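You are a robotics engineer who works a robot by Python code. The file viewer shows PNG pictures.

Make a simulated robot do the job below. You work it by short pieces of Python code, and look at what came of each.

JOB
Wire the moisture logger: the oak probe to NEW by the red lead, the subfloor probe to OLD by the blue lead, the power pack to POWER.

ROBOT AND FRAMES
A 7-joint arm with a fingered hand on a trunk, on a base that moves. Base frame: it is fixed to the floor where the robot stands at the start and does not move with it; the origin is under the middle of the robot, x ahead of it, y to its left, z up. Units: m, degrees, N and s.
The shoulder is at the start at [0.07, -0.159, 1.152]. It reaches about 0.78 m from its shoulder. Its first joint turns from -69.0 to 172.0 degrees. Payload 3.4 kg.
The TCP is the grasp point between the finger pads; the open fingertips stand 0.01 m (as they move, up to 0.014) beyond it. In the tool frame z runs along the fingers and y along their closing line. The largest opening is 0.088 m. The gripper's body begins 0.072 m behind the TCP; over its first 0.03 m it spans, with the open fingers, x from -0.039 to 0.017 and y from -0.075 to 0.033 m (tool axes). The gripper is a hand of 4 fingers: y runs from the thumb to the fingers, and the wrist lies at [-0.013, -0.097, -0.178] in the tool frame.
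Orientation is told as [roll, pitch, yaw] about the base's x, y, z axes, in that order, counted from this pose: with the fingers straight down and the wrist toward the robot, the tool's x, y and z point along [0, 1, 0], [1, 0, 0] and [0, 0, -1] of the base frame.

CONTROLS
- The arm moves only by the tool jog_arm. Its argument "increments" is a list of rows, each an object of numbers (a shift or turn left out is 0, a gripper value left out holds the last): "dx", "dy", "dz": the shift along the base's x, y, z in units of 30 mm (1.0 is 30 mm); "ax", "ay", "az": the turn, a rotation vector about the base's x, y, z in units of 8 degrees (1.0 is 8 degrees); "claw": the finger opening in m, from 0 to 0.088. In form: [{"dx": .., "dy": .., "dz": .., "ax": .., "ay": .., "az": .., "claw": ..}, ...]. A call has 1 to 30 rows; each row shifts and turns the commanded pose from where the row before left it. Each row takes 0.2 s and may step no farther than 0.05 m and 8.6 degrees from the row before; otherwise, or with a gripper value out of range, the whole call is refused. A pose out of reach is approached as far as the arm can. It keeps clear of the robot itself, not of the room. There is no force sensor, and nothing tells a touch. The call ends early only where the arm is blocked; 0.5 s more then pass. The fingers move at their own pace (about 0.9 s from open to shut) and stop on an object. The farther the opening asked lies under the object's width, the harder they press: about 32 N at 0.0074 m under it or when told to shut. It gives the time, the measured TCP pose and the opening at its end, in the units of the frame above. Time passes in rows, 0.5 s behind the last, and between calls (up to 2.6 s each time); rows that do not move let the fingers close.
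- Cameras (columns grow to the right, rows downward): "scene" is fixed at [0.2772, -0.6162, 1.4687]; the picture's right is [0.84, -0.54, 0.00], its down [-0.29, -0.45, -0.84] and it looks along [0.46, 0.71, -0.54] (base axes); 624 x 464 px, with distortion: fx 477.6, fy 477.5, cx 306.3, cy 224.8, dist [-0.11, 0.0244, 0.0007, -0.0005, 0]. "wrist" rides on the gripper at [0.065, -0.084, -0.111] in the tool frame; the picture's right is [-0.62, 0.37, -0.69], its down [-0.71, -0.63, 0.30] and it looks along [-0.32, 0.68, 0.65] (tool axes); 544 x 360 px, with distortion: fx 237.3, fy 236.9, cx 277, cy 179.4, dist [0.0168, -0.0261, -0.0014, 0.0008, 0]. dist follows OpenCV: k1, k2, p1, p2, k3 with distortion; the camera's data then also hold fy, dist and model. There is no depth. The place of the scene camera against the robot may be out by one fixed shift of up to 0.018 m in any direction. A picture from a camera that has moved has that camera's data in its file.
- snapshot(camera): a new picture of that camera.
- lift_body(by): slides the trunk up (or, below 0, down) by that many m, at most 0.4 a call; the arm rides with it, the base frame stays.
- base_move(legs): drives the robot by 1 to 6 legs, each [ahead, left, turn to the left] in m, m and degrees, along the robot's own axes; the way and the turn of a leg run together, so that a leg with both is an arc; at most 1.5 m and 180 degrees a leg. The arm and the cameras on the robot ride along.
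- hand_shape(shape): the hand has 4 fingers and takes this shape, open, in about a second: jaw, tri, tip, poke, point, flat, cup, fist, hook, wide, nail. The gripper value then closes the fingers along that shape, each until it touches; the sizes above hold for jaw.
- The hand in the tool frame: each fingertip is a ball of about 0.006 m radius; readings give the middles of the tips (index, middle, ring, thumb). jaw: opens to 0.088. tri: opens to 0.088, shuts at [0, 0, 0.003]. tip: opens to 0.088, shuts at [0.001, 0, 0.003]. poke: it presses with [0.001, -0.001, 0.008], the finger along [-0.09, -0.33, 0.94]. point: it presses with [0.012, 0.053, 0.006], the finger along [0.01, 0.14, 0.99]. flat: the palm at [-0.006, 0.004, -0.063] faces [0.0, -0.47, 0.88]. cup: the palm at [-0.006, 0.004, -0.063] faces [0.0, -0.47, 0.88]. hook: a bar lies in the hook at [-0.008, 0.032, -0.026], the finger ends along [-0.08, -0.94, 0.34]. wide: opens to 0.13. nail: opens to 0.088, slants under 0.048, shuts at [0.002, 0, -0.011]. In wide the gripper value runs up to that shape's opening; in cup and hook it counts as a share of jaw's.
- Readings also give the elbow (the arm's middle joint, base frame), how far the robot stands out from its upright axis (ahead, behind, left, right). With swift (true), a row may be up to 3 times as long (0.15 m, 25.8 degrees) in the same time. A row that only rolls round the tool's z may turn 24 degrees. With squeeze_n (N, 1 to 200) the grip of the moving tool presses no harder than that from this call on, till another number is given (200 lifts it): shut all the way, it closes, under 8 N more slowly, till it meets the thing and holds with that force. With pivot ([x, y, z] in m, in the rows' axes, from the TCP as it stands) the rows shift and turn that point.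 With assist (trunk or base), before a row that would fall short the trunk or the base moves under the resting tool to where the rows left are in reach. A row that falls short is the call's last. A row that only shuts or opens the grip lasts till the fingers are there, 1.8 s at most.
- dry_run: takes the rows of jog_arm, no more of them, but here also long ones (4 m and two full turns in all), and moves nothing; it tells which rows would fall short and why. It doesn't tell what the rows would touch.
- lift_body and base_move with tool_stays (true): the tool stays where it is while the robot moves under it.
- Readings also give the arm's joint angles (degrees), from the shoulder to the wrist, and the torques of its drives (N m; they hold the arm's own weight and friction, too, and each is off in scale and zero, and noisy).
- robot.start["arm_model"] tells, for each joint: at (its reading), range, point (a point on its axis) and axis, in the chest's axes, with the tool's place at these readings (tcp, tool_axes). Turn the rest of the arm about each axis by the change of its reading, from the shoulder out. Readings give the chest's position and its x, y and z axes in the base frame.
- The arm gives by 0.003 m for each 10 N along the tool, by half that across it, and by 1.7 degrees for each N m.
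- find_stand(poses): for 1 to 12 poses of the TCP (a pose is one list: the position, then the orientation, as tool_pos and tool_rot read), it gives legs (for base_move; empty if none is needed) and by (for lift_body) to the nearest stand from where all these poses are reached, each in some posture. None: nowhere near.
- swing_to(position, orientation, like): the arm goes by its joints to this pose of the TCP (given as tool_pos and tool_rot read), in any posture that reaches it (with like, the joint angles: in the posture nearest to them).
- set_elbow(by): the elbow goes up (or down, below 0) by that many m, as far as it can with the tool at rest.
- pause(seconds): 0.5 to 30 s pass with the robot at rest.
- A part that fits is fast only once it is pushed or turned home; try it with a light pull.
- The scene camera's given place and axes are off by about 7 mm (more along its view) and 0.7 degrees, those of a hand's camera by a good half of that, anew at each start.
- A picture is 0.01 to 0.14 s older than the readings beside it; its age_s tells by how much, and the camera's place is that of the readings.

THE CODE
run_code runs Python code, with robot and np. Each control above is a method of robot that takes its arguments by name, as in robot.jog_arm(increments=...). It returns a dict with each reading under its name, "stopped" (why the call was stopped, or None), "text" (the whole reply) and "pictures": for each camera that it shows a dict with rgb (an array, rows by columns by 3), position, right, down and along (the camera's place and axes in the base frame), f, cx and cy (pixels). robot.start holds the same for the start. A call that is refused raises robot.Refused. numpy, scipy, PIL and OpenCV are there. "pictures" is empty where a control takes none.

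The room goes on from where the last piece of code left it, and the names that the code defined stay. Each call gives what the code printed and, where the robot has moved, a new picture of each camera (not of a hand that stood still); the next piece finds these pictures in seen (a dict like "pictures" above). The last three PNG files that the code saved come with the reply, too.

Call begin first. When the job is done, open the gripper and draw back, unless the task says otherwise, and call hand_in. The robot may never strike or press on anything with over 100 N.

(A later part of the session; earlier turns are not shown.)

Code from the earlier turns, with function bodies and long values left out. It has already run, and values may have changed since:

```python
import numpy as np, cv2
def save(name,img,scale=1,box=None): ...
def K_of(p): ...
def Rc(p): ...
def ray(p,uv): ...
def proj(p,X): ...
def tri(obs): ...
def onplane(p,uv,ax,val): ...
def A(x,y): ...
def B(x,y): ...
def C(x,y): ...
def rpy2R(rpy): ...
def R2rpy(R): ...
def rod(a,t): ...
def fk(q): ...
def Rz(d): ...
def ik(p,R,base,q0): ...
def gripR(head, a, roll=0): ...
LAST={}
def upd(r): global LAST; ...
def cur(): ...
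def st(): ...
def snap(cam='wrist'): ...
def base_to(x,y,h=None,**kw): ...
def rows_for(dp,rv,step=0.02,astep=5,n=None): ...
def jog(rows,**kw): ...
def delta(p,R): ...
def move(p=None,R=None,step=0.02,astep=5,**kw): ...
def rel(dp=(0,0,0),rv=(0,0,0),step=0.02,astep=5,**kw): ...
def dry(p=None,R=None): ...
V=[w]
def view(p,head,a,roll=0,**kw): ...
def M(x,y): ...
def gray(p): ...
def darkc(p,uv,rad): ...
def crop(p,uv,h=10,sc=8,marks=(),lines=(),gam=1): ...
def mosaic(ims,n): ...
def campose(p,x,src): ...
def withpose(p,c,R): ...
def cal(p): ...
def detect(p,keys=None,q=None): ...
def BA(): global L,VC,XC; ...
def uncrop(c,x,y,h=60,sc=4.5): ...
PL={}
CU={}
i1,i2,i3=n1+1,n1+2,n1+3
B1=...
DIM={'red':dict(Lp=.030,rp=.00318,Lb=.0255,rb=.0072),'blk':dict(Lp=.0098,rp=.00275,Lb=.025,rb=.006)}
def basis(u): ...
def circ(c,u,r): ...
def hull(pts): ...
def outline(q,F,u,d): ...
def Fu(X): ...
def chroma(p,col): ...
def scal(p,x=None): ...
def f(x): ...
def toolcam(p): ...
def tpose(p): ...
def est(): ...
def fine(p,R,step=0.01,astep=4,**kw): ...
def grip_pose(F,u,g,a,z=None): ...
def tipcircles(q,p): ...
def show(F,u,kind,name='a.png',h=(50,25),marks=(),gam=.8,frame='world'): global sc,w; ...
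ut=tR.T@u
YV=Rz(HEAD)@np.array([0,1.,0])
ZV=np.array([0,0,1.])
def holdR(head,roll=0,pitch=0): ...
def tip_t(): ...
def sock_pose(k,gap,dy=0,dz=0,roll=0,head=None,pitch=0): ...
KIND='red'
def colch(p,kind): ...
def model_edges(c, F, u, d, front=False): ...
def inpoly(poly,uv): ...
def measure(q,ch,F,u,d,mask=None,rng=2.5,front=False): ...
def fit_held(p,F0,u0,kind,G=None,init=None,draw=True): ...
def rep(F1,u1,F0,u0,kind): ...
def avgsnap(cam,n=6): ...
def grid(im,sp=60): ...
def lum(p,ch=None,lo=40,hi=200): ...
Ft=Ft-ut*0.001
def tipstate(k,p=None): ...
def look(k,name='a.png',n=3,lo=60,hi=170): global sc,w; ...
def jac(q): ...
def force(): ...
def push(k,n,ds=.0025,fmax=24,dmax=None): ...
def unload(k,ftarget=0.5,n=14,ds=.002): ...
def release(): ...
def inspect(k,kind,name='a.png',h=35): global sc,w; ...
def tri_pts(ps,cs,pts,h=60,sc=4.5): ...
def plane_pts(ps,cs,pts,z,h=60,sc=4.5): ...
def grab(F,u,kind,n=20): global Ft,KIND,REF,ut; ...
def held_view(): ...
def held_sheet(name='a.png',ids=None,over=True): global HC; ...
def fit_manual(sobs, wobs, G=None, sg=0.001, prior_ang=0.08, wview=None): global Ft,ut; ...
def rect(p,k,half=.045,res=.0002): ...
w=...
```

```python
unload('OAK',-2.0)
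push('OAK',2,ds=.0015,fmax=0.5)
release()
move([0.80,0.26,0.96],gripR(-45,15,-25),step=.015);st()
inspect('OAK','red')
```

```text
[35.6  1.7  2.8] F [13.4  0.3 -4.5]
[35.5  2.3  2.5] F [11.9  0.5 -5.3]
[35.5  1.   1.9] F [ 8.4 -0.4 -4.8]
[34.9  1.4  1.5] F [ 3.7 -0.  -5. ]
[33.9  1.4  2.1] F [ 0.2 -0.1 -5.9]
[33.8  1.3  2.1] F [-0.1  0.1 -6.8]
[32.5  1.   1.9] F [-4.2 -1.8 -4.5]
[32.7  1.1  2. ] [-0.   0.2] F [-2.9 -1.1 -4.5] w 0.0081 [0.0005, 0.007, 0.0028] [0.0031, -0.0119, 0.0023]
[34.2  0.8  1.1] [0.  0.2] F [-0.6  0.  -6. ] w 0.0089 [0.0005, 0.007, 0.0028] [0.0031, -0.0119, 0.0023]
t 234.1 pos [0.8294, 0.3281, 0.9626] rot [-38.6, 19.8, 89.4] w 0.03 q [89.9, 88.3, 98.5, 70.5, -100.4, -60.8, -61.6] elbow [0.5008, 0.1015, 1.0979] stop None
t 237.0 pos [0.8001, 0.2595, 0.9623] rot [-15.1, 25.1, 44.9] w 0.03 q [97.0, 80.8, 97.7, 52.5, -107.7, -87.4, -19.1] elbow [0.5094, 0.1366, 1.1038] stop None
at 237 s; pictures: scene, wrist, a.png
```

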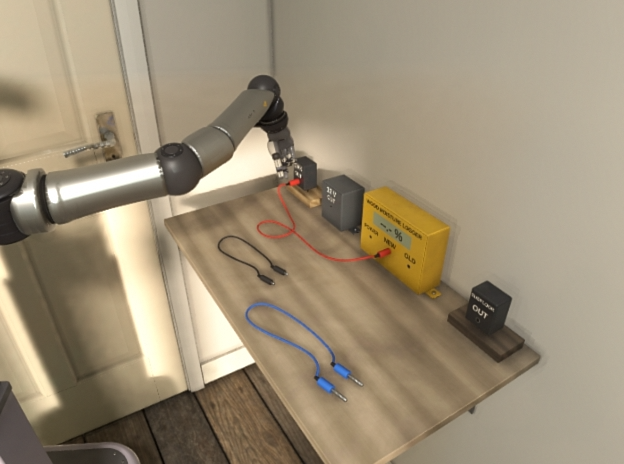

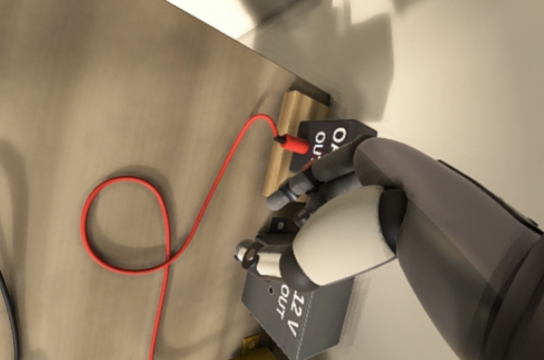

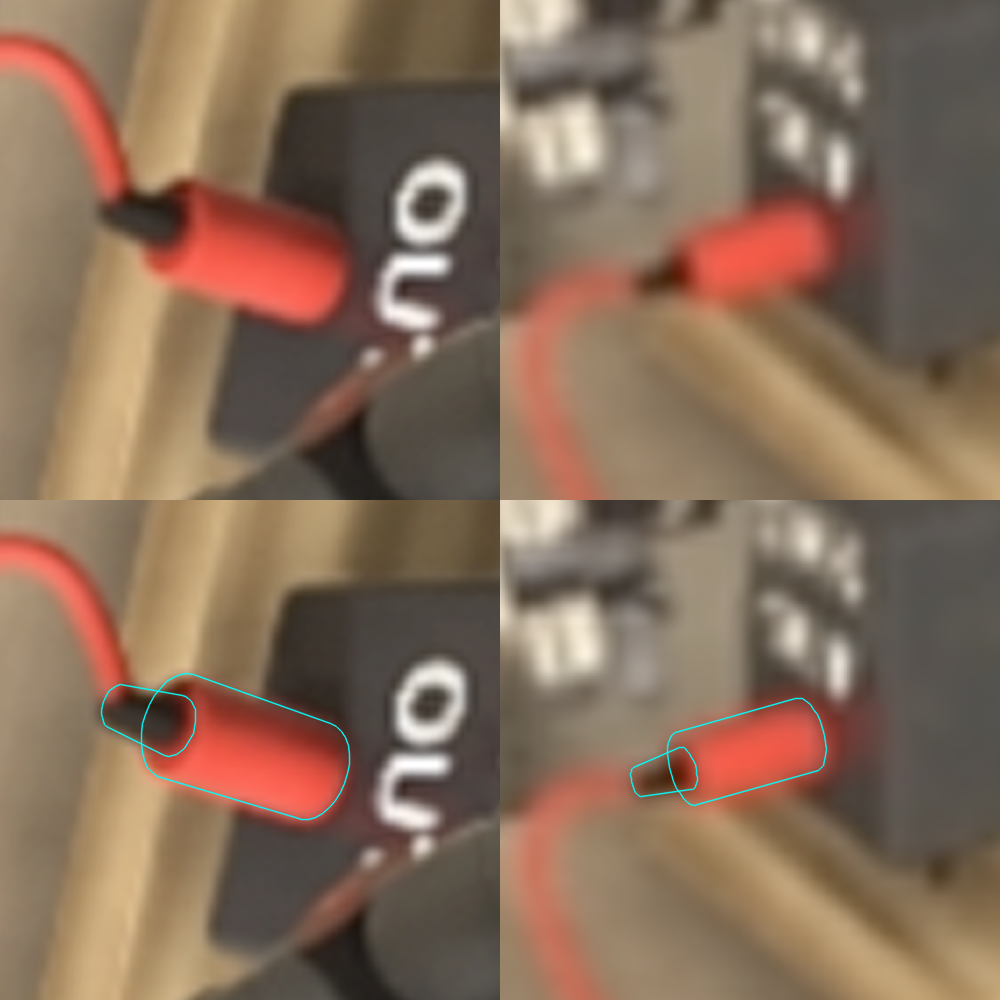

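```python
move([0.68,0.10,1.08],gripR(-55,25),step=.025);st()
base_to(0.062,0.05);base_to(0.088,-0.05,40,tool_stays=True);st();print(LAST['stands out'])
upd(robot.lift_body(by=0.04,tool_stays=True));st()
```

```text
t 239.5 pos [0.6796, 0.1016, 1.079] rot [-25.3, -0.1, 35.6] w 0.03 q [107.1, 128.3, 113.5, 111.9, -112.8, -91.5, -7.6] elbow [0.382, -0.0475, 1.064] stop None
base [0.0622, 0.0523, 1.098] [0.0593, 0.055, 63.5] None
base [0.0882, -0.0488, 1.0973] [0.0834, -0.0481, 39.7] None
t 247.6 pos [0.6762, -0.0436, 1.0794] rot [-25.3, 0.1, 35.3] w 0.03 q [101.7, 81.9, 106.1, 114.1, -116.7, -94.5, 20.6] elbow [0.4645, -0.2916, 1.1215] stop None
[0.498, 0.259, 0.253, 0.498]
t 248.8 pos [0.6759, -0.0436, 1.079] rot [-25.3, 0.1, 35.3] w 0.03 q [94.1, 85.1, 106.4, 118.0, -119.8, -89.0, 24.2] elbow [0.4553, -0.3066, 1.1478] stop None
at 249 s; pictures: scene, wrist
```

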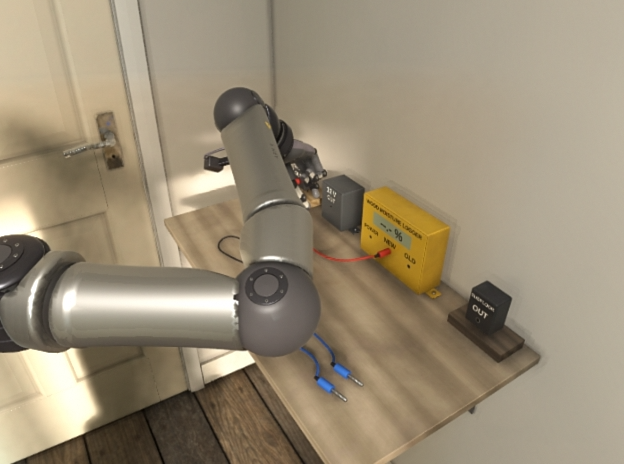

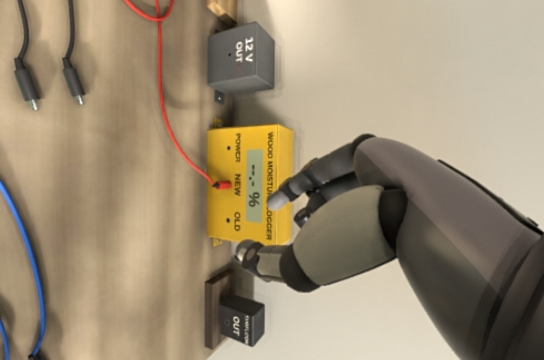

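```python
DIM['blu']=dict(DIM['red'])
X=plane_pts([V[i1],V[i2],V[i3]],[CU[i1],CU[i2],CU[i3]],[[B1[i][j] for i in (i1,i2,i3)] for j in range(3)],0.8575,90,3)
u=X[0]-X[2];u[2]=0;u/=np.linalg.norm(u);F=X[1].copy()
gp,gR=grip_pose(F,u,0.015,40,0.8572);print(gp,R2rpy(gR))
move(gp+[0.02,0.03,0.12],gripR(-75,35));st()
upd(robot.set_elbow(by=0.06));st()
jog([{'claw':0.026}])
move(gp+[0,0,0.05],gR);st()
fine(gp+[0,0,0.02],gR);st()
show(F,u,'blu')
```

```text
[ 0.636  -0.2507  0.6361 -0.2506  0.6377 -0.2495]
[ 0.6297 -0.2224  0.6304 -0.2215  0.6307 -0.22  ]
[ 0.6249 -0.1975  0.6246 -0.1973  0.6249 -0.1956]
[ 0.6274 -0.2051  0.8593] [-40.       0.      12.4148]
t 251.1 pos [0.6466, -0.1742, 0.9788] rot [-35.0, 0.1, 15.3] w 0.03 q [85.1, 105.0, 92.8, 131.6, -139.5, -87.5, 41.3] elbow [0.3832, -0.3656, 1.1441] stop None
t 252.6 pos [0.6471, -0.1745, 0.9786] rot [-35.0, 0.1, 15.3] w 0.03 q [46.4, 109.2, 125.4, 131.4, -134.5, -79.7, 49.4] elbow [0.3879, -0.3597, 1.1987] stop None
t 254.6 pos [0.63, -0.2053, 0.9087] rot [-39.7, -0.1, 12.4] w 0.0222 q [38.4, 108.3, 115.3, 132.8, -149.3, -78.6, 62.4] elbow [0.3907, -0.3521, 1.193] stop None
t 256.3 pos [0.6267, -0.2074, 0.8793] rot [-40.3, 0.0, 12.4] w 0.0222 q [36.7, 104.8, 111.4, 130.8, -154.6, -78.7, 65.9] elbow [0.403, -0.3503, 1.177] stop None
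at 256 s; pictures: scene, wrist, a.png
```

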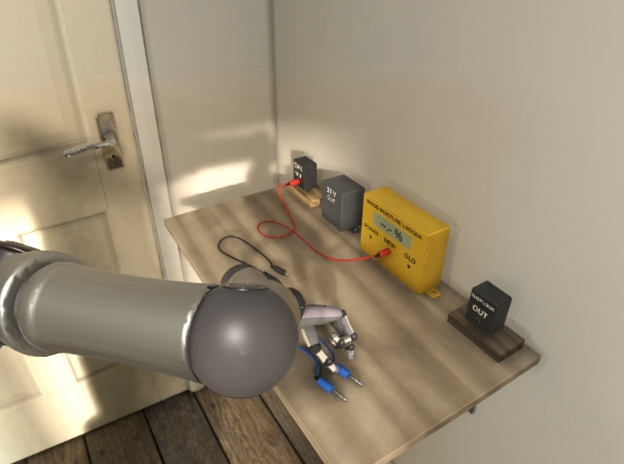

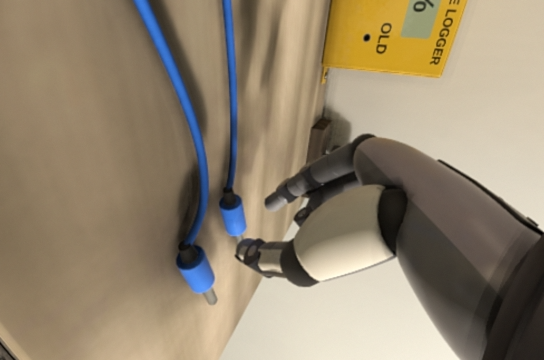

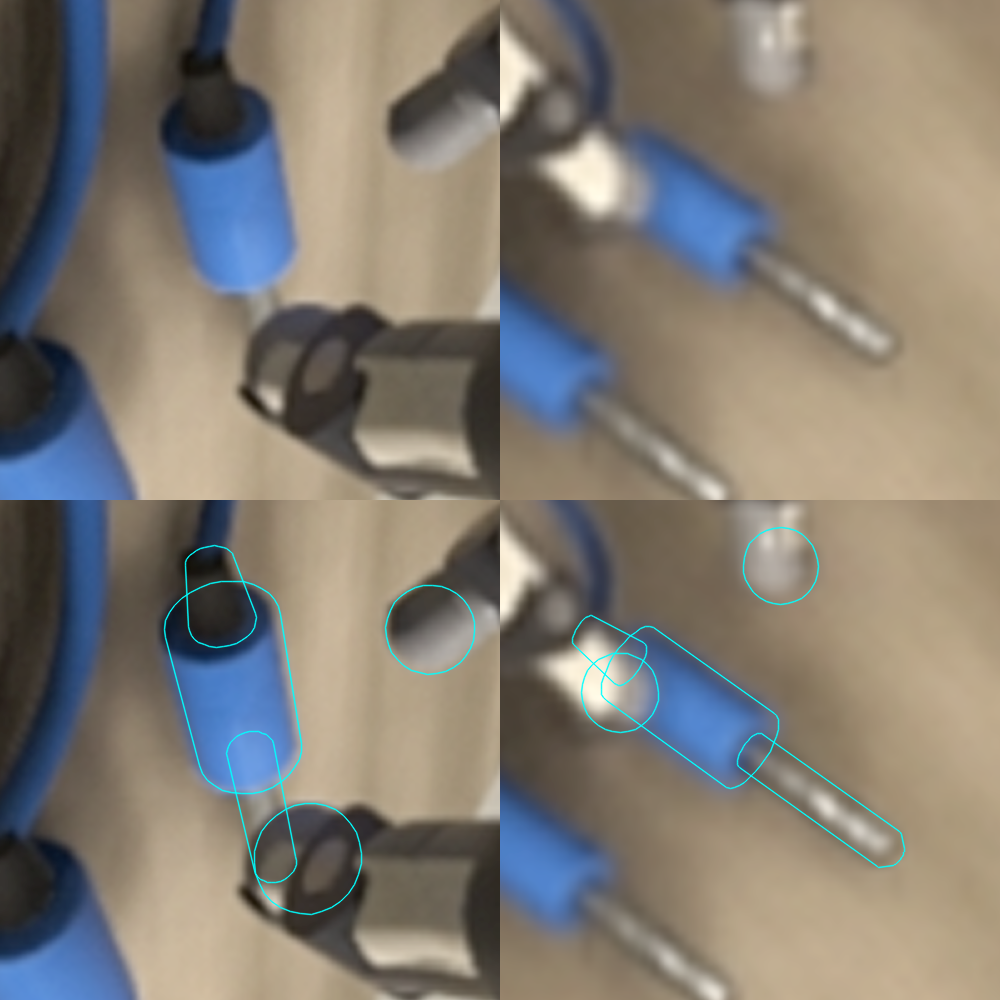

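```python
F[2]=0.8568
gp,gR=grip_pose(F,u,0.015,40,0.8567)
fine(gp+[0,0,0.007],gR,step=.005);fine(gp,gR,step=.004);st()
show(F,u,'blu','c.png');print(tpose(w)[0],gp)
grab(F,u,'blu')
rel([0,0,0.04],step=0.008);st()
show(Ft,ut,'blu','b.png',frame='tool')
```

```text
t 258.2 pos [0.628, -0.2045, 0.8606] rot [-40.2, -0.1, 12.5] w 0.0222 q [36.0, 101.9, 109.4, 128.8, -157.3, -78.7, 67.7] elbow [0.4116, -0.3468, 1.1677] stop None
[ 0.6287 -0.2043  0.8603] [ 0.6274 -0.2051  0.8588]
t 260.1 pos [0.628, -0.2047, 0.8608] rot [-40.2, -0.1, 12.5] w 0.0082 q [36.0, 102.0, 109.4, 128.8, -157.3, -78.7, 67.7] elbow [0.4116, -0.3468, 1.1677] stop None
[[0.0004, 0.0086, 0.0027], [-0.0067, -0.0029, -0.0482], [-0.0213, -0.0049, -0.0543], [0.0001, -0.0099, 0.0021]]
[-0.0104 -0.002   0.0136] [-0.7641  0.0002  0.6451]
t 261.5 pos [0.6277, -0.2057, 0.9011] rot [-40.2, -0.1, 12.5] w 0.0083 q [38.1, 106.6, 113.5, 132.1, -151.5, -79.3, 63.6] elbow [0.3981, -0.3526, 1.1889] stop None
at 262 s; pictures: scene, wrist, c.png, a.png, b.png
```

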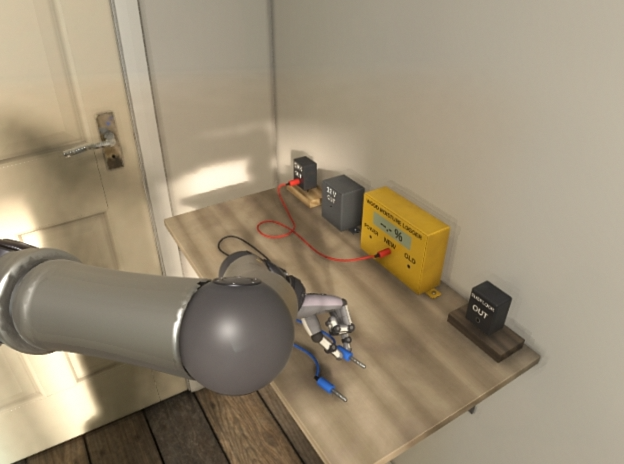

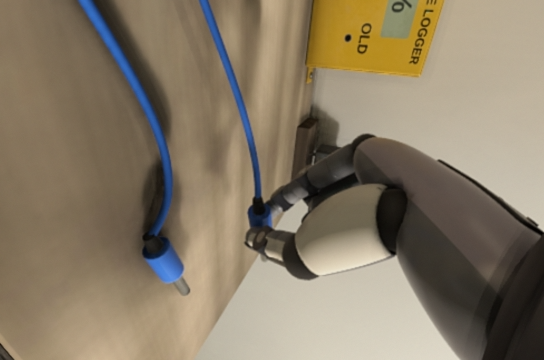

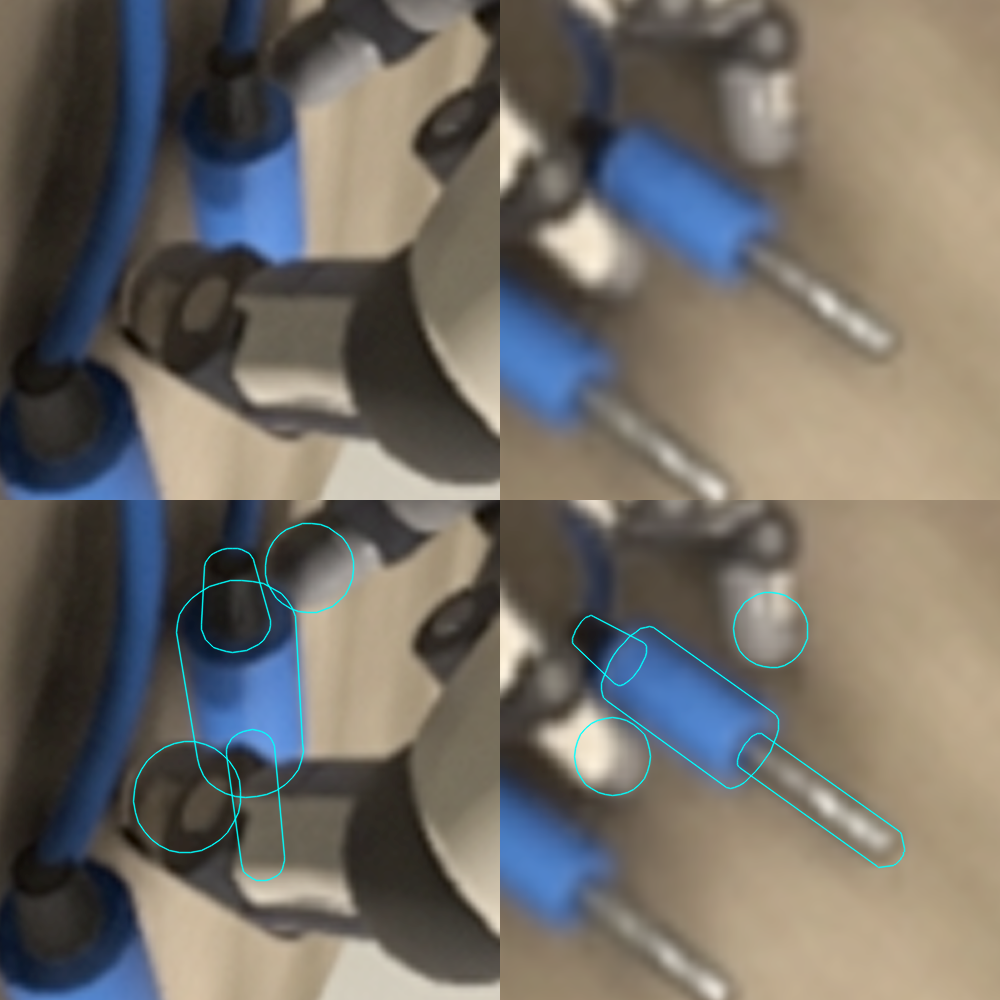

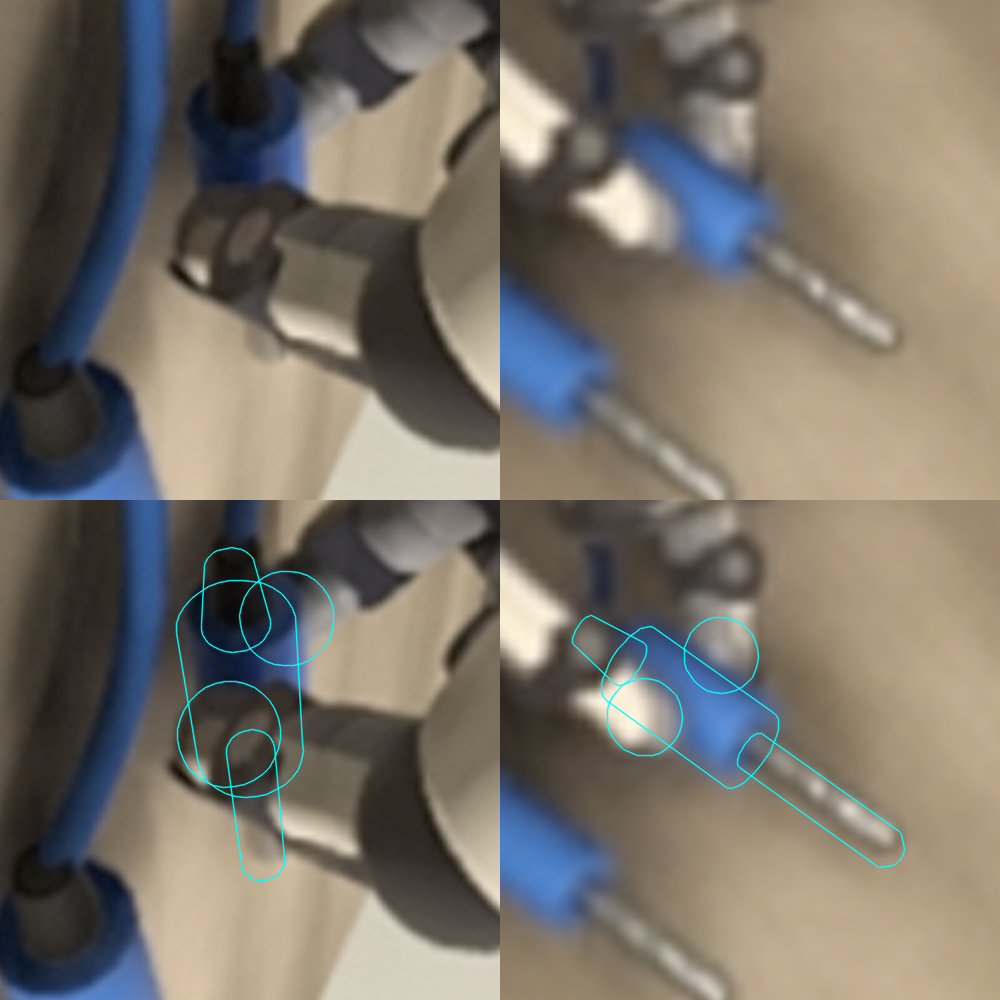

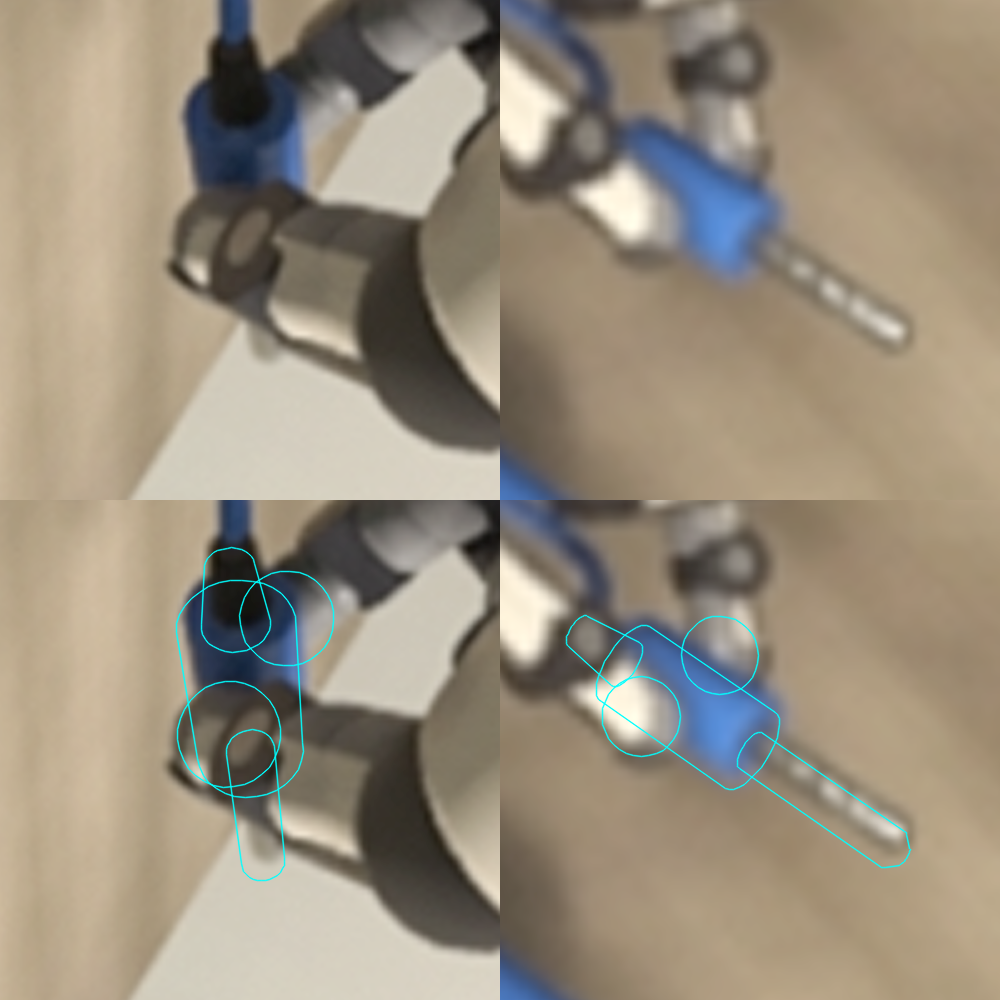

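```python
HV=[];held_view()
move([0.72,-0.16,0.915],holdR(-40,-10),step=.012,astep=4);held_view();st()
dry(*sock_pose('OLD',-0.04,roll=-20))
move(*sock_pose('OLD',0.025,roll=-20),step=.012,astep=4);held_view();st()
held_sheet()
w=HV[-1][0];q=toolcam(w);save('b.png',np.hstack([crop(q,(262,235),h=45,sc=8,gam=.7),crop(q,(262,235),h=45,sc=8,gam=.7,lines=outline(q,Ft,ut,DIM[KIND]))]))
```

```text
t 264.0 pos [0.7198, -0.1588, 0.9142] rot [-40.0, 9.9, 49.9] w 0.0083 q [34.8, 104.2, 125.0, 114.4, -135.6, -46.5, 14.7] elbow [0.4084, -0.3444, 1.1841] stop None
every row is in reach
fingertips at the last pose, as now bent (base frame): [[0.858, -0.093, 0.897], [0.83, -0.087, 0.942], [0.837, -0.083, 0.956], [0.856, -0.111, 0.904]]
t 266.5 pos [0.794, -0.0977, 0.9028] rot [-40.1, 20.1, 88.2] w 0.0083 q [39.9, 84.7, 131.3, 88.6, -102.8, -43.3, -61.4] elbow [0.4532, -0.3097, 1.1183] stop None
at 267 s; pictures: scene, wrist, a.png, b.png
```

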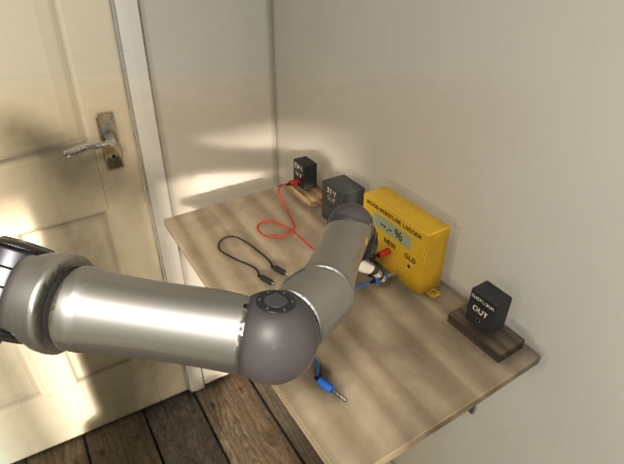

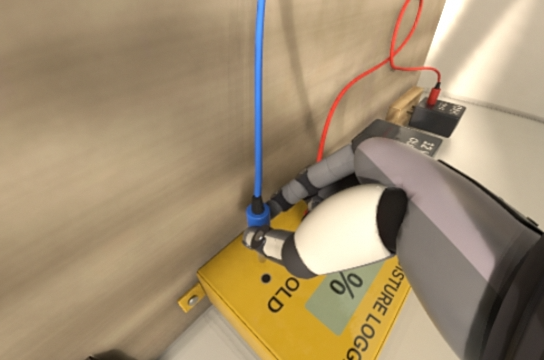

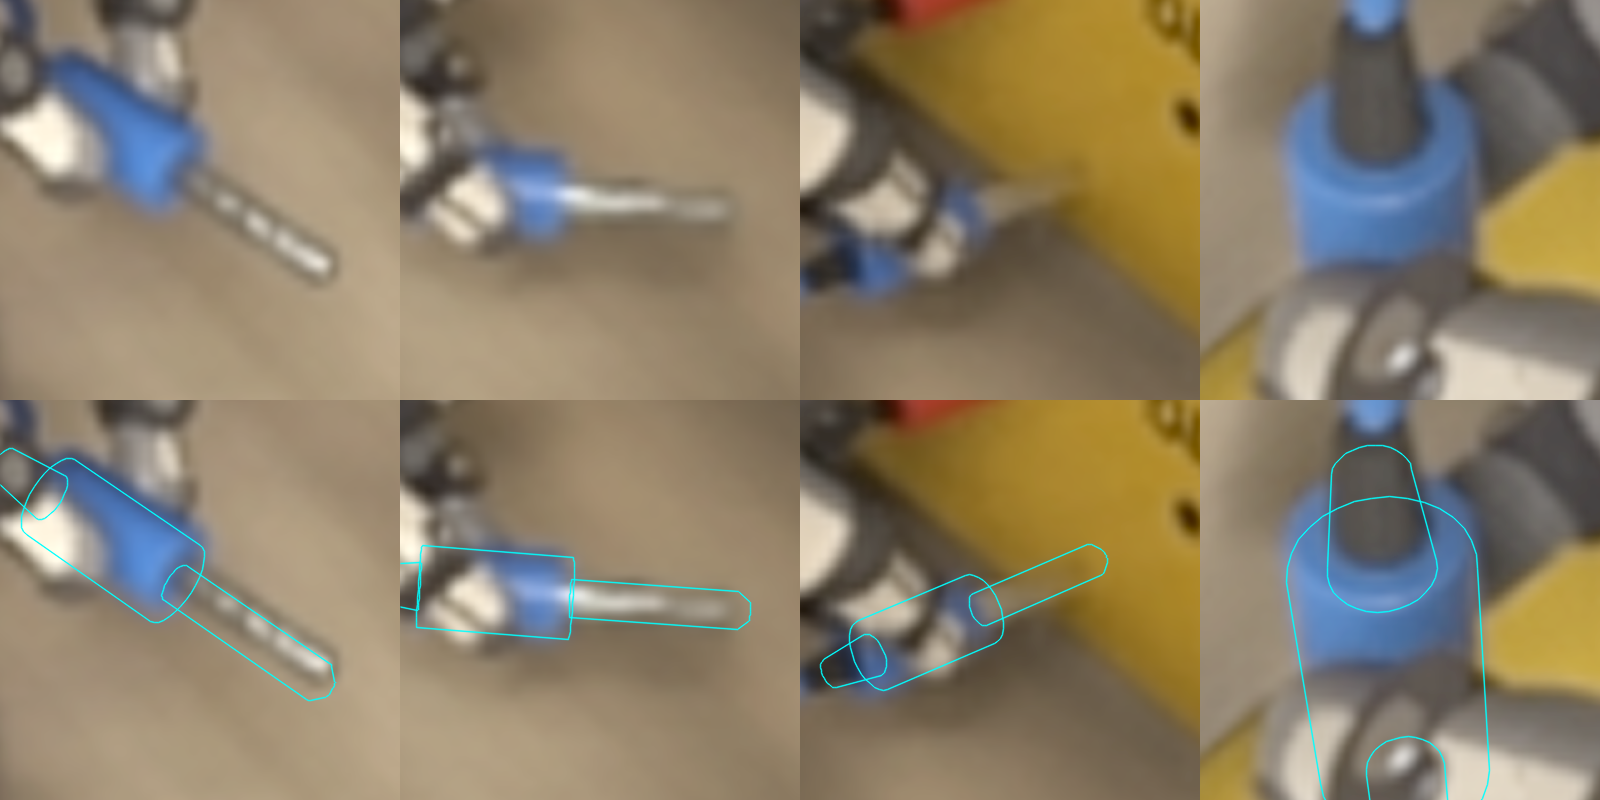

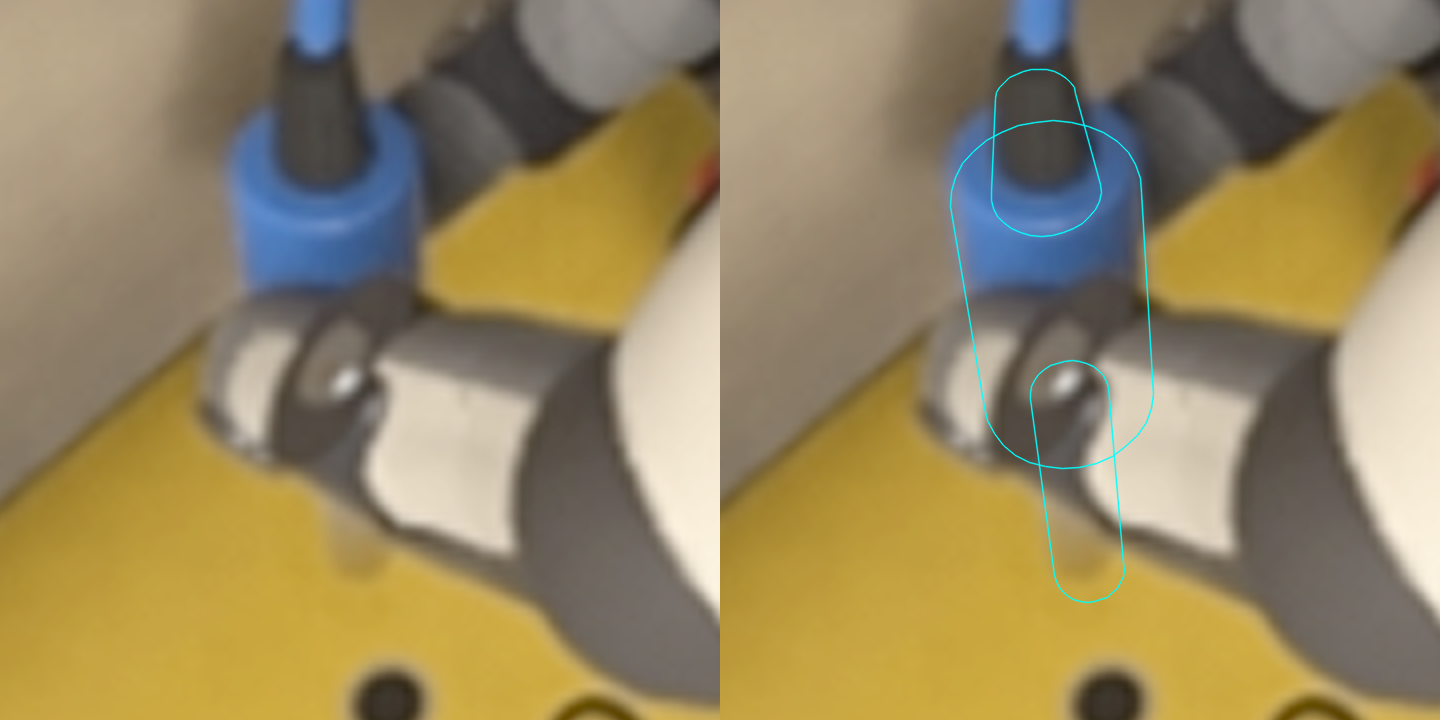

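```python
_unc=uncrop
def uncrop(c,x,y,h=60,sc=4.5):
    if x<0: return (-x,y)
    return _unc(c,x,y,h,sc)
Gm=np.mean([(h[0]['tips'][0]+h[0]['tips'][3])/2 for h in HV],0);print(Gm)
fit_manual({1:[(.03,335,210,.5),(0,170,196,.5)],2:[(.03,290,170,.6),(0,178,208,.6)]},[(-.0255,182,140,.4),(-.0355,173,35,.8),(.03,-262.0,259.8,.3)],Gm,prior_ang=.04)
fine(*sock_pose('OLD',0.012,roll=-20),step=.005);print(tipstate('OLD'))
fine(*sock_pose('OLD',0.004,roll=-20),step=.002);look('OLD');TQ0=np.array(LAST['joint torques'])
```

```text
[ 0.0005 -0.0011  0.0024]
tip shift fwd,left,up mm [-1.7  0.8 -1.2] yaw,pitch-up [-0.5 -0.9]
[ 0.6 -0.1  0.3  0.9  0.5 -1.7  0.   0.3 -0.2  0.1  0.6 -0.9 -1.2  1.   0.2 -0.4  0.3  1.3  0.2  0.1 -1.4 -0.2 -1.6 -0.3 -0.3  0.2  0.1 -0.1]
[-0.0086 -0.001   0.0131] [-0.7541 -0.0084  0.6567]
(array([-12.2,  -0.7,   0.4]), array([-0.3,  0.2]))
tip (in,left,up) mm, (yaw,pitch) [-5.  -0.2 -0.7] [ 0.3 -0.3] w 0.0083 tq [7.31, 7.82, 5.75, 0.54, -0.03, 0.35, 0.06]
at 269 s; pictures: scene, wrist, a.png
```

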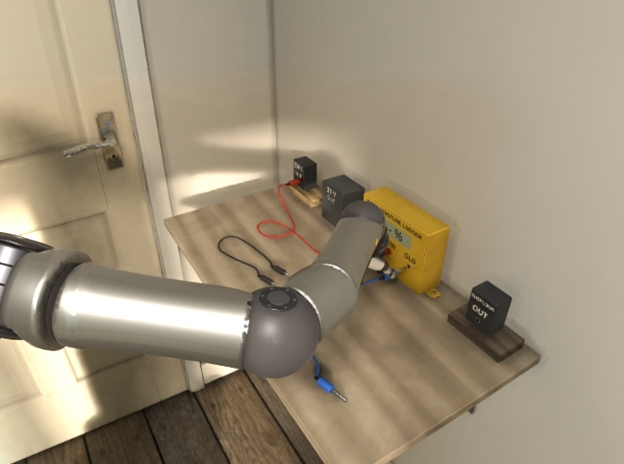

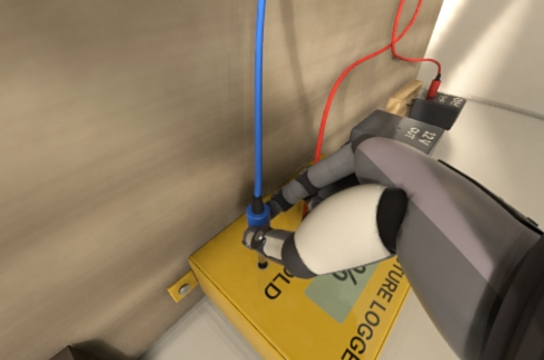

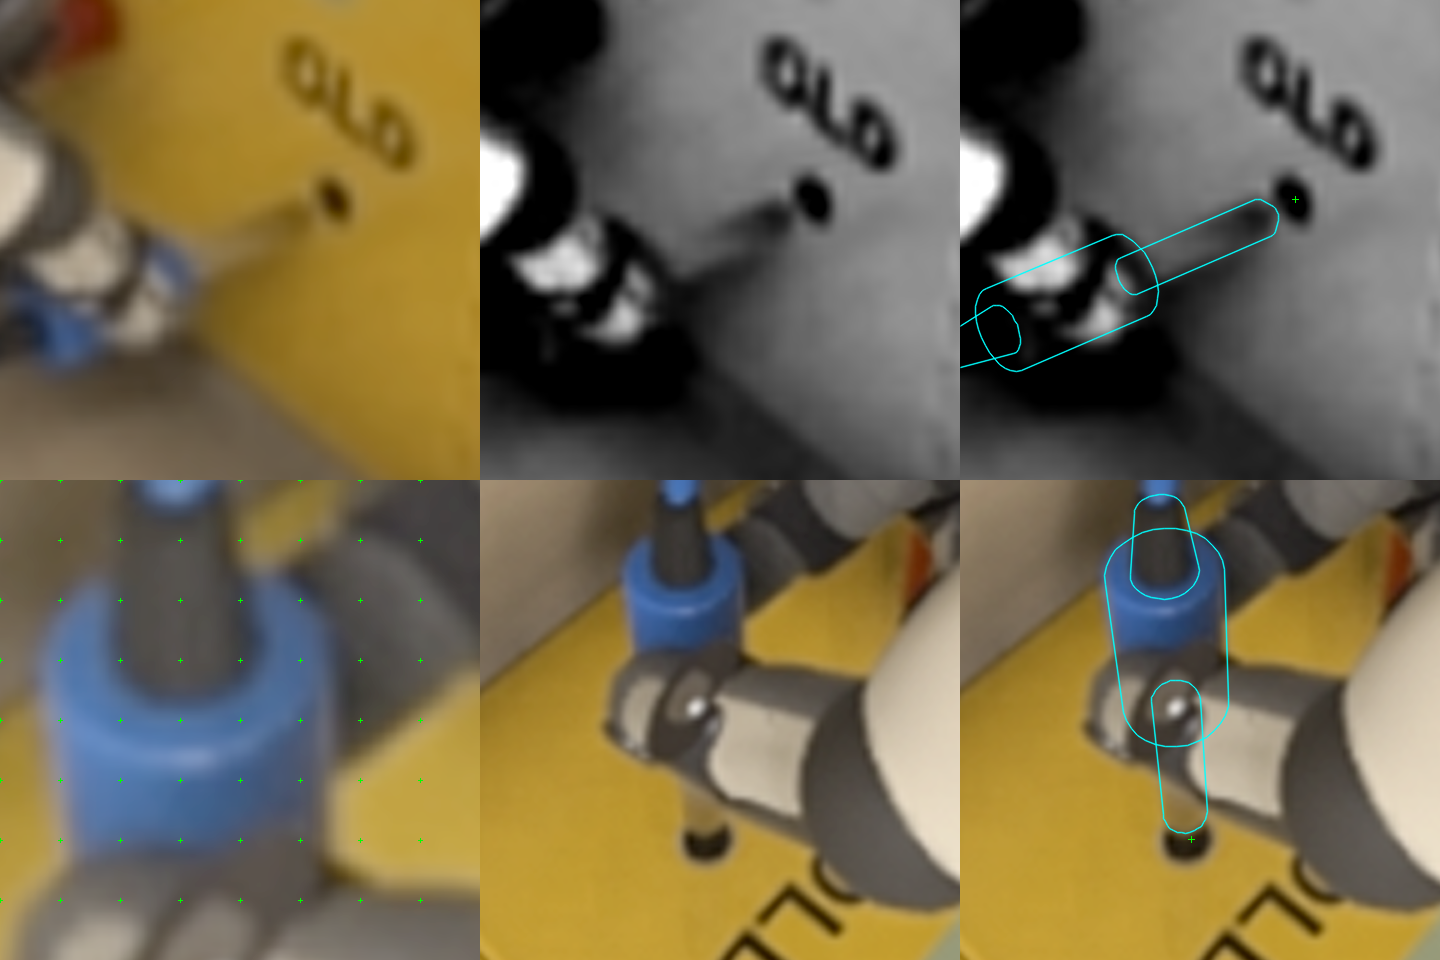

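```python
push('OLD',6,ds=.002,fmax=4)
if force()[0]<4:
    push('OLD',6,ds=.0025,fmax=7);rel(-ZV*.0006)
    push('OLD',10,ds=.0025,fmax=16.5,dmax=35)
look('OLD')
```

```text
[-3.3 -0.  -0.1] [ 0.3 -0.3] F [-0.   0.1  0. ] w 0.0083 [0.0004, 0.0086, 0.0027] [0.0007, -0.0111, 0.0022]
[-1.3  0.3  0.3] [ 0.4 -0.2] F [ 0.   0.6 -0.4] w 0.0083 [0.0004, 0.0086, 0.0027] [0.0007, -0.0111, 0.0022]
[ 0.4  1.  -1.4] [ 0.3 -0.3] F [ 0.4  0.5 -0.6] w 0.0083 [0.0004, 0.0086, 0.0027] [0.0007, -0.0111, 0.0022]
[ 1.5  1.1 -1.2] [ 0.3 -0.3] F [ 0.6  0.5 -0.7] w 0.0083 [0.0004, 0.0086, 0.0027] [0.0007, -0.0111, 0.0022]
[ 4.3  0.7 -1.5] [ 0.3 -0.3] F [ 0.6  0.8 -0.8] w 0.0084 [0.0004, 0.0086, 0.0027] [0.0007, -0.0111, 0.0022]
[ 5.8  0.1 -0.3] [ 0.2 -0.3] F [ 0.4  0.9 -0.7] w 0.0084 [0.0004, 0.0086, 0.0027] [0.0007, -0.0111, 0.0022]
[ 8.3  0.8 -0.9] [ 0.3 -0.3] F [ 0.2  0.9 -0.5] w 0.0084 [0.0004, 0.0086, 0.0027] [0.0018, -0.0112, 0.0017]
[ 9.9  0.2 -0.4] [ 0.3 -0.3] F [ 1.5  0.8 -0.7] w 0.0085 [0.0004, 0.0086, 0.0027] [0.0018, -0.0112, 0.0017]
[12.4  0.1  0.6] [ 0.4 -0.3] F [ 3.6  0.6 -0.5] w 0.0085 [0.0004, 0.0086, 0.0027] [0.0018, -0.0112, 0.0017]
[12.5  1.5  0.3] [ 0.3 -0.3] F [ 5.7  1.1 -0.9] w 0.0088 [0.0004, 0.0086, 0.0027] [0.0018, -0.0112, 0.0017]
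[16.8  1.4 -0. ] [ 0.4 -0.3] F [ 4.   1.1 -0.8] w 0.0089 [0.0004, 0.0086, 0.0027] [0.0018, -0.0112, 0.0017]
[18.6  1.  -0.4] [ 0.3 -0.4] F [ 5.2  2.1 -1.5] w 0.0089 [0.0004, 0.0086, 0.0027] [0.0005, -0.0113, 0.0028]
[19.6  0.5  0.2] [ 0.2 -0.4] F [ 9.5  2.1 -2.2] w 0.009 [0.0023, 0.009, 0.0029] [0.002, -0.0108, 0.0019]
[21.9  2.   0.2] [ 0.3 -0.4] F [10.3  2.  -1.2] w 0.009 [0.0023, 0.009, 0.0029] [0.002, -0.0108, 0.0019]
[22.2  0.6  1. ] [ 0.3 -0.5] F [12.2  1.7 -0.9] w 0.009 [0.0023, 0.0085, 0.0035] [0.002, -0.0108, 0.0019]
[25.2  1.4  0.2] [ 0.3 -0.5] F [10.5  2.1 -1.4] w 0.0091 [0.0023, 0.0085, 0.0035] [0.002, -0.0108, 0.0019]
[29.   1.   0.6] [ 0.2 -0.5] F [ 9.9  1.8 -1.6] w 0.0091 [0.0023, 0.0085, 0.0035] [0.002, -0.0108, 0.0019]
[31.5  1.2  0.1] [ 0.2 -0.4] F [10.1  2.3 -1.5] w 0.0091 [0.0023, 0.0085, 0.0035] [0.002, -0.0108, 0.0019]
[32.3  0.2  0.1] [ 0.2 -0.5] F [12.1  3.5 -1.1] w 0.0091 [0.0023, 0.0085, 0.0035] [0.002, -0.0108, 0.0019]
[33.   0.9  1.1] [ 0.2 -0.4] F [16.4  4.1 -1.5] w 0.0093 [0.0023, 0.0085, 0.0035] [0.002, -0.0108, 0.0019]
[33.2  0.9  1.2] [ 0.2 -0.4] F [19.6  3.2 -1.2] w 0.0098 [0.0023, 0.0085, 0.0035] [0.0022, -0.0104, 0.0023]
tip (in,left,up) mm, (yaw,pitch) [33.2  0.9  1.2] [ 0.2 -0.4] w 0.0098 tq [12.14, 7.3, 8.01, -1.52, -1.29, 3.21, -0.56]
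at 285 s; pictures: scene, wrist, a.png
```

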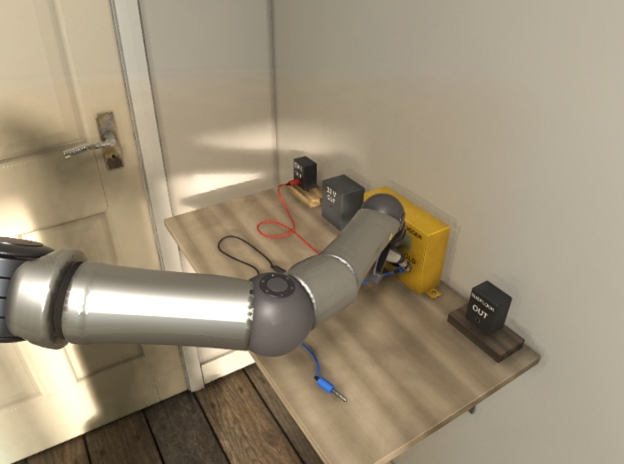

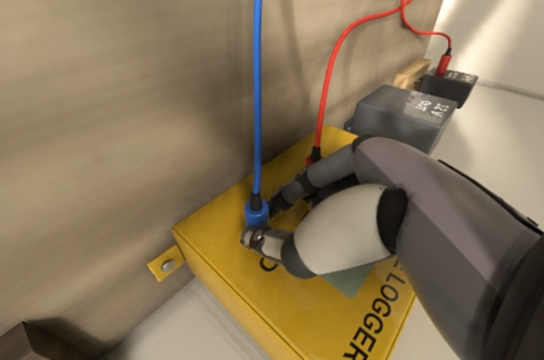

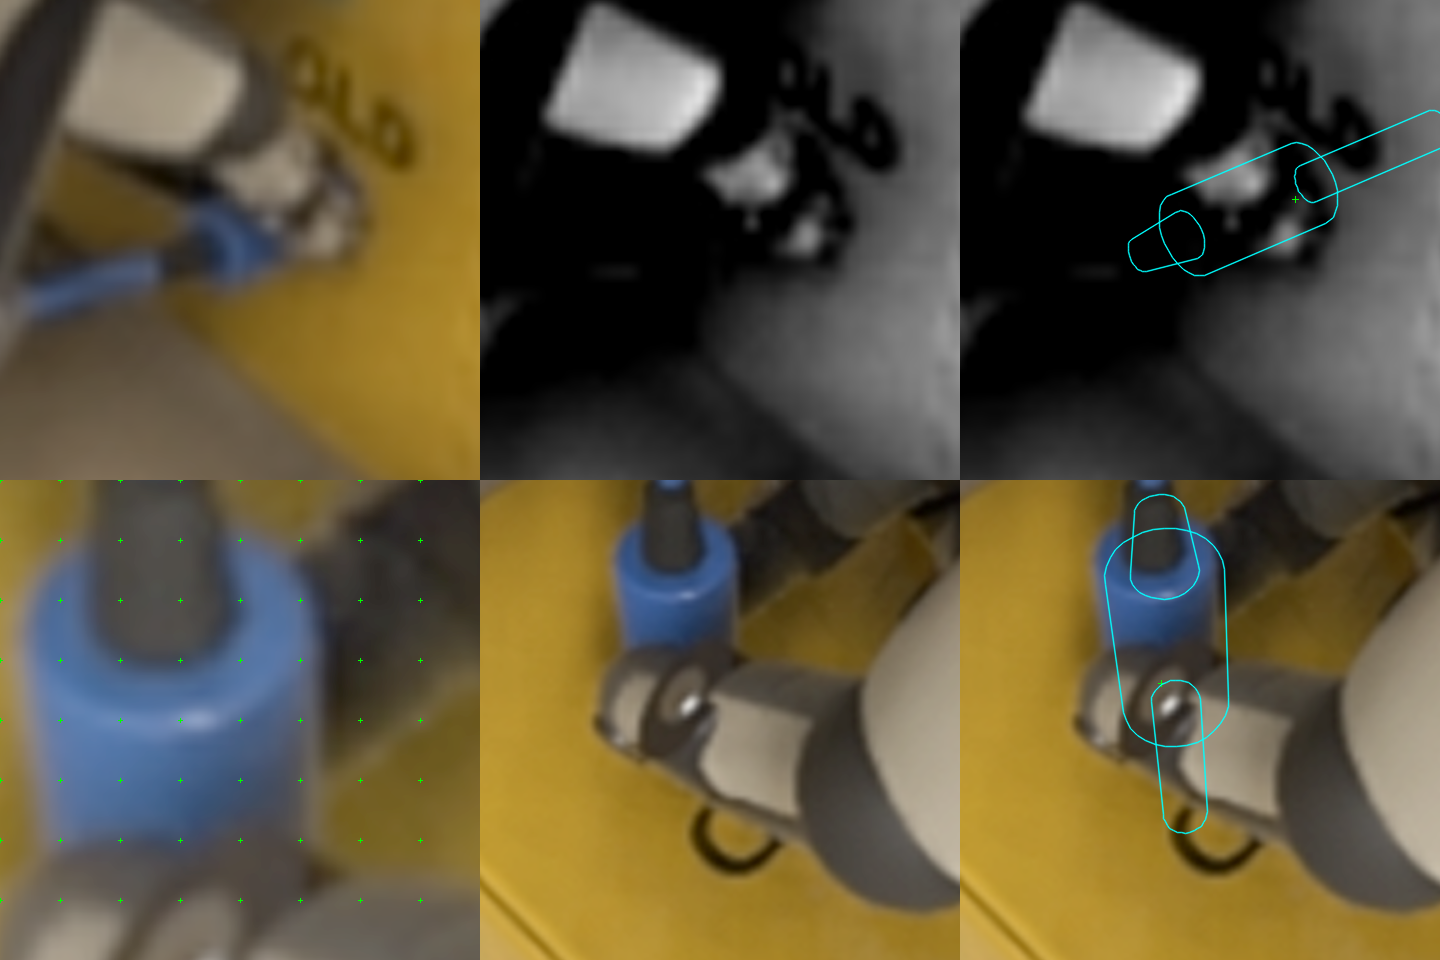

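```python
unload('OLD',-2.0)
push('OLD',2,ds=.0015,fmax=0.5)
release()
move([0.79,-0.17,0.96],gripR(-45,15,-25),step=.015);st()
inspect('OLD','blu')
move([0.66,-0.22,0.97],gripR(-65,20,-15),step=.02);w1=snap();st()
move([0.61,-0.24,0.94],gripR(-80,30),step=.02);w2=snap();st()
F,u=Fu(PL['blue2']);CR={};ims=[]
for i,p in enumerate((w1,w2)):
    q=cal(p);CR[i]=np.round(proj(q,F));ims.append(crop(q,CR[i],h=60,sc=4.5))
save('b.png',mosaic(ims,2))
```

```text
[33.4  1.2  0.9] F [16.7  3.4 -3.5]
[34.   1.7  0. ] F [12.7  2.5 -3.1]
[32.6  0.8 -0.2] F [ 8.6  2.  -3.4]
[32.1  0.8 -0.2] F [ 6.1  2.2 -3.8]
[32.1  0.4  0.6] F [ 2.8  1.3 -4.2]
[31.6  0.3  0.5] F [-0.8  2.  -3.6]
[31.1  1.   0.7] F [-2.4  1.7 -3.9]
[31.1  1.   0.5] [0.1 0.1] F [-1.8  1.4 -3.7] w 0.0091 [0.0013, 0.0074, 0.0037] [0.0003, -0.0106, 0.0024]
[31.5  1.1  0.6] [0.2 0. ] F [ 1.   1.8 -3.4] w 0.0091 [0.0013, 0.0074, 0.0037] [0.0021, -0.0108, 0.0017]
t 294.7 pos [0.8112, -0.0926, 0.9645] rot [-41.0, 19.7, 89.0] w 0.0292 q [60.7, 83.4, 121.6, 84.9, -98.9, -52.9, -67.1] elbow [0.4607, -0.3003, 1.1222] stop None
t 297.5 pos [0.7893, -0.1701, 0.9599] rot [-14.8, 25.2, 45.0] w 0.0292 q [72.7, 74.7, 118.6, 64.5, -107.0, -83.1, -25.0] elbow [0.4886, -0.2654, 1.1206] stop None
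t 299.4 pos [0.6585, -0.22, 0.9704] rot [-20.0, 15.0, 24.9] w 0.0292 q [65.1, 111.9, 111.8, 114.3, -106.7, -69.1, 15.3] elbow [0.3619, -0.373, 1.1829] stop None
t 301.0 pos [0.6105, -0.2406, 0.939] rot [-29.8, -0.2, 10.2] w 0.0292 q [64.0, 121.9, 98.1, 136.0, -140.4, -68.4, 53.2] elbow [0.3196, -0.3919, 1.1959] stop None
at 301 s; pictures: scene, wrist, a.png, b.png
```

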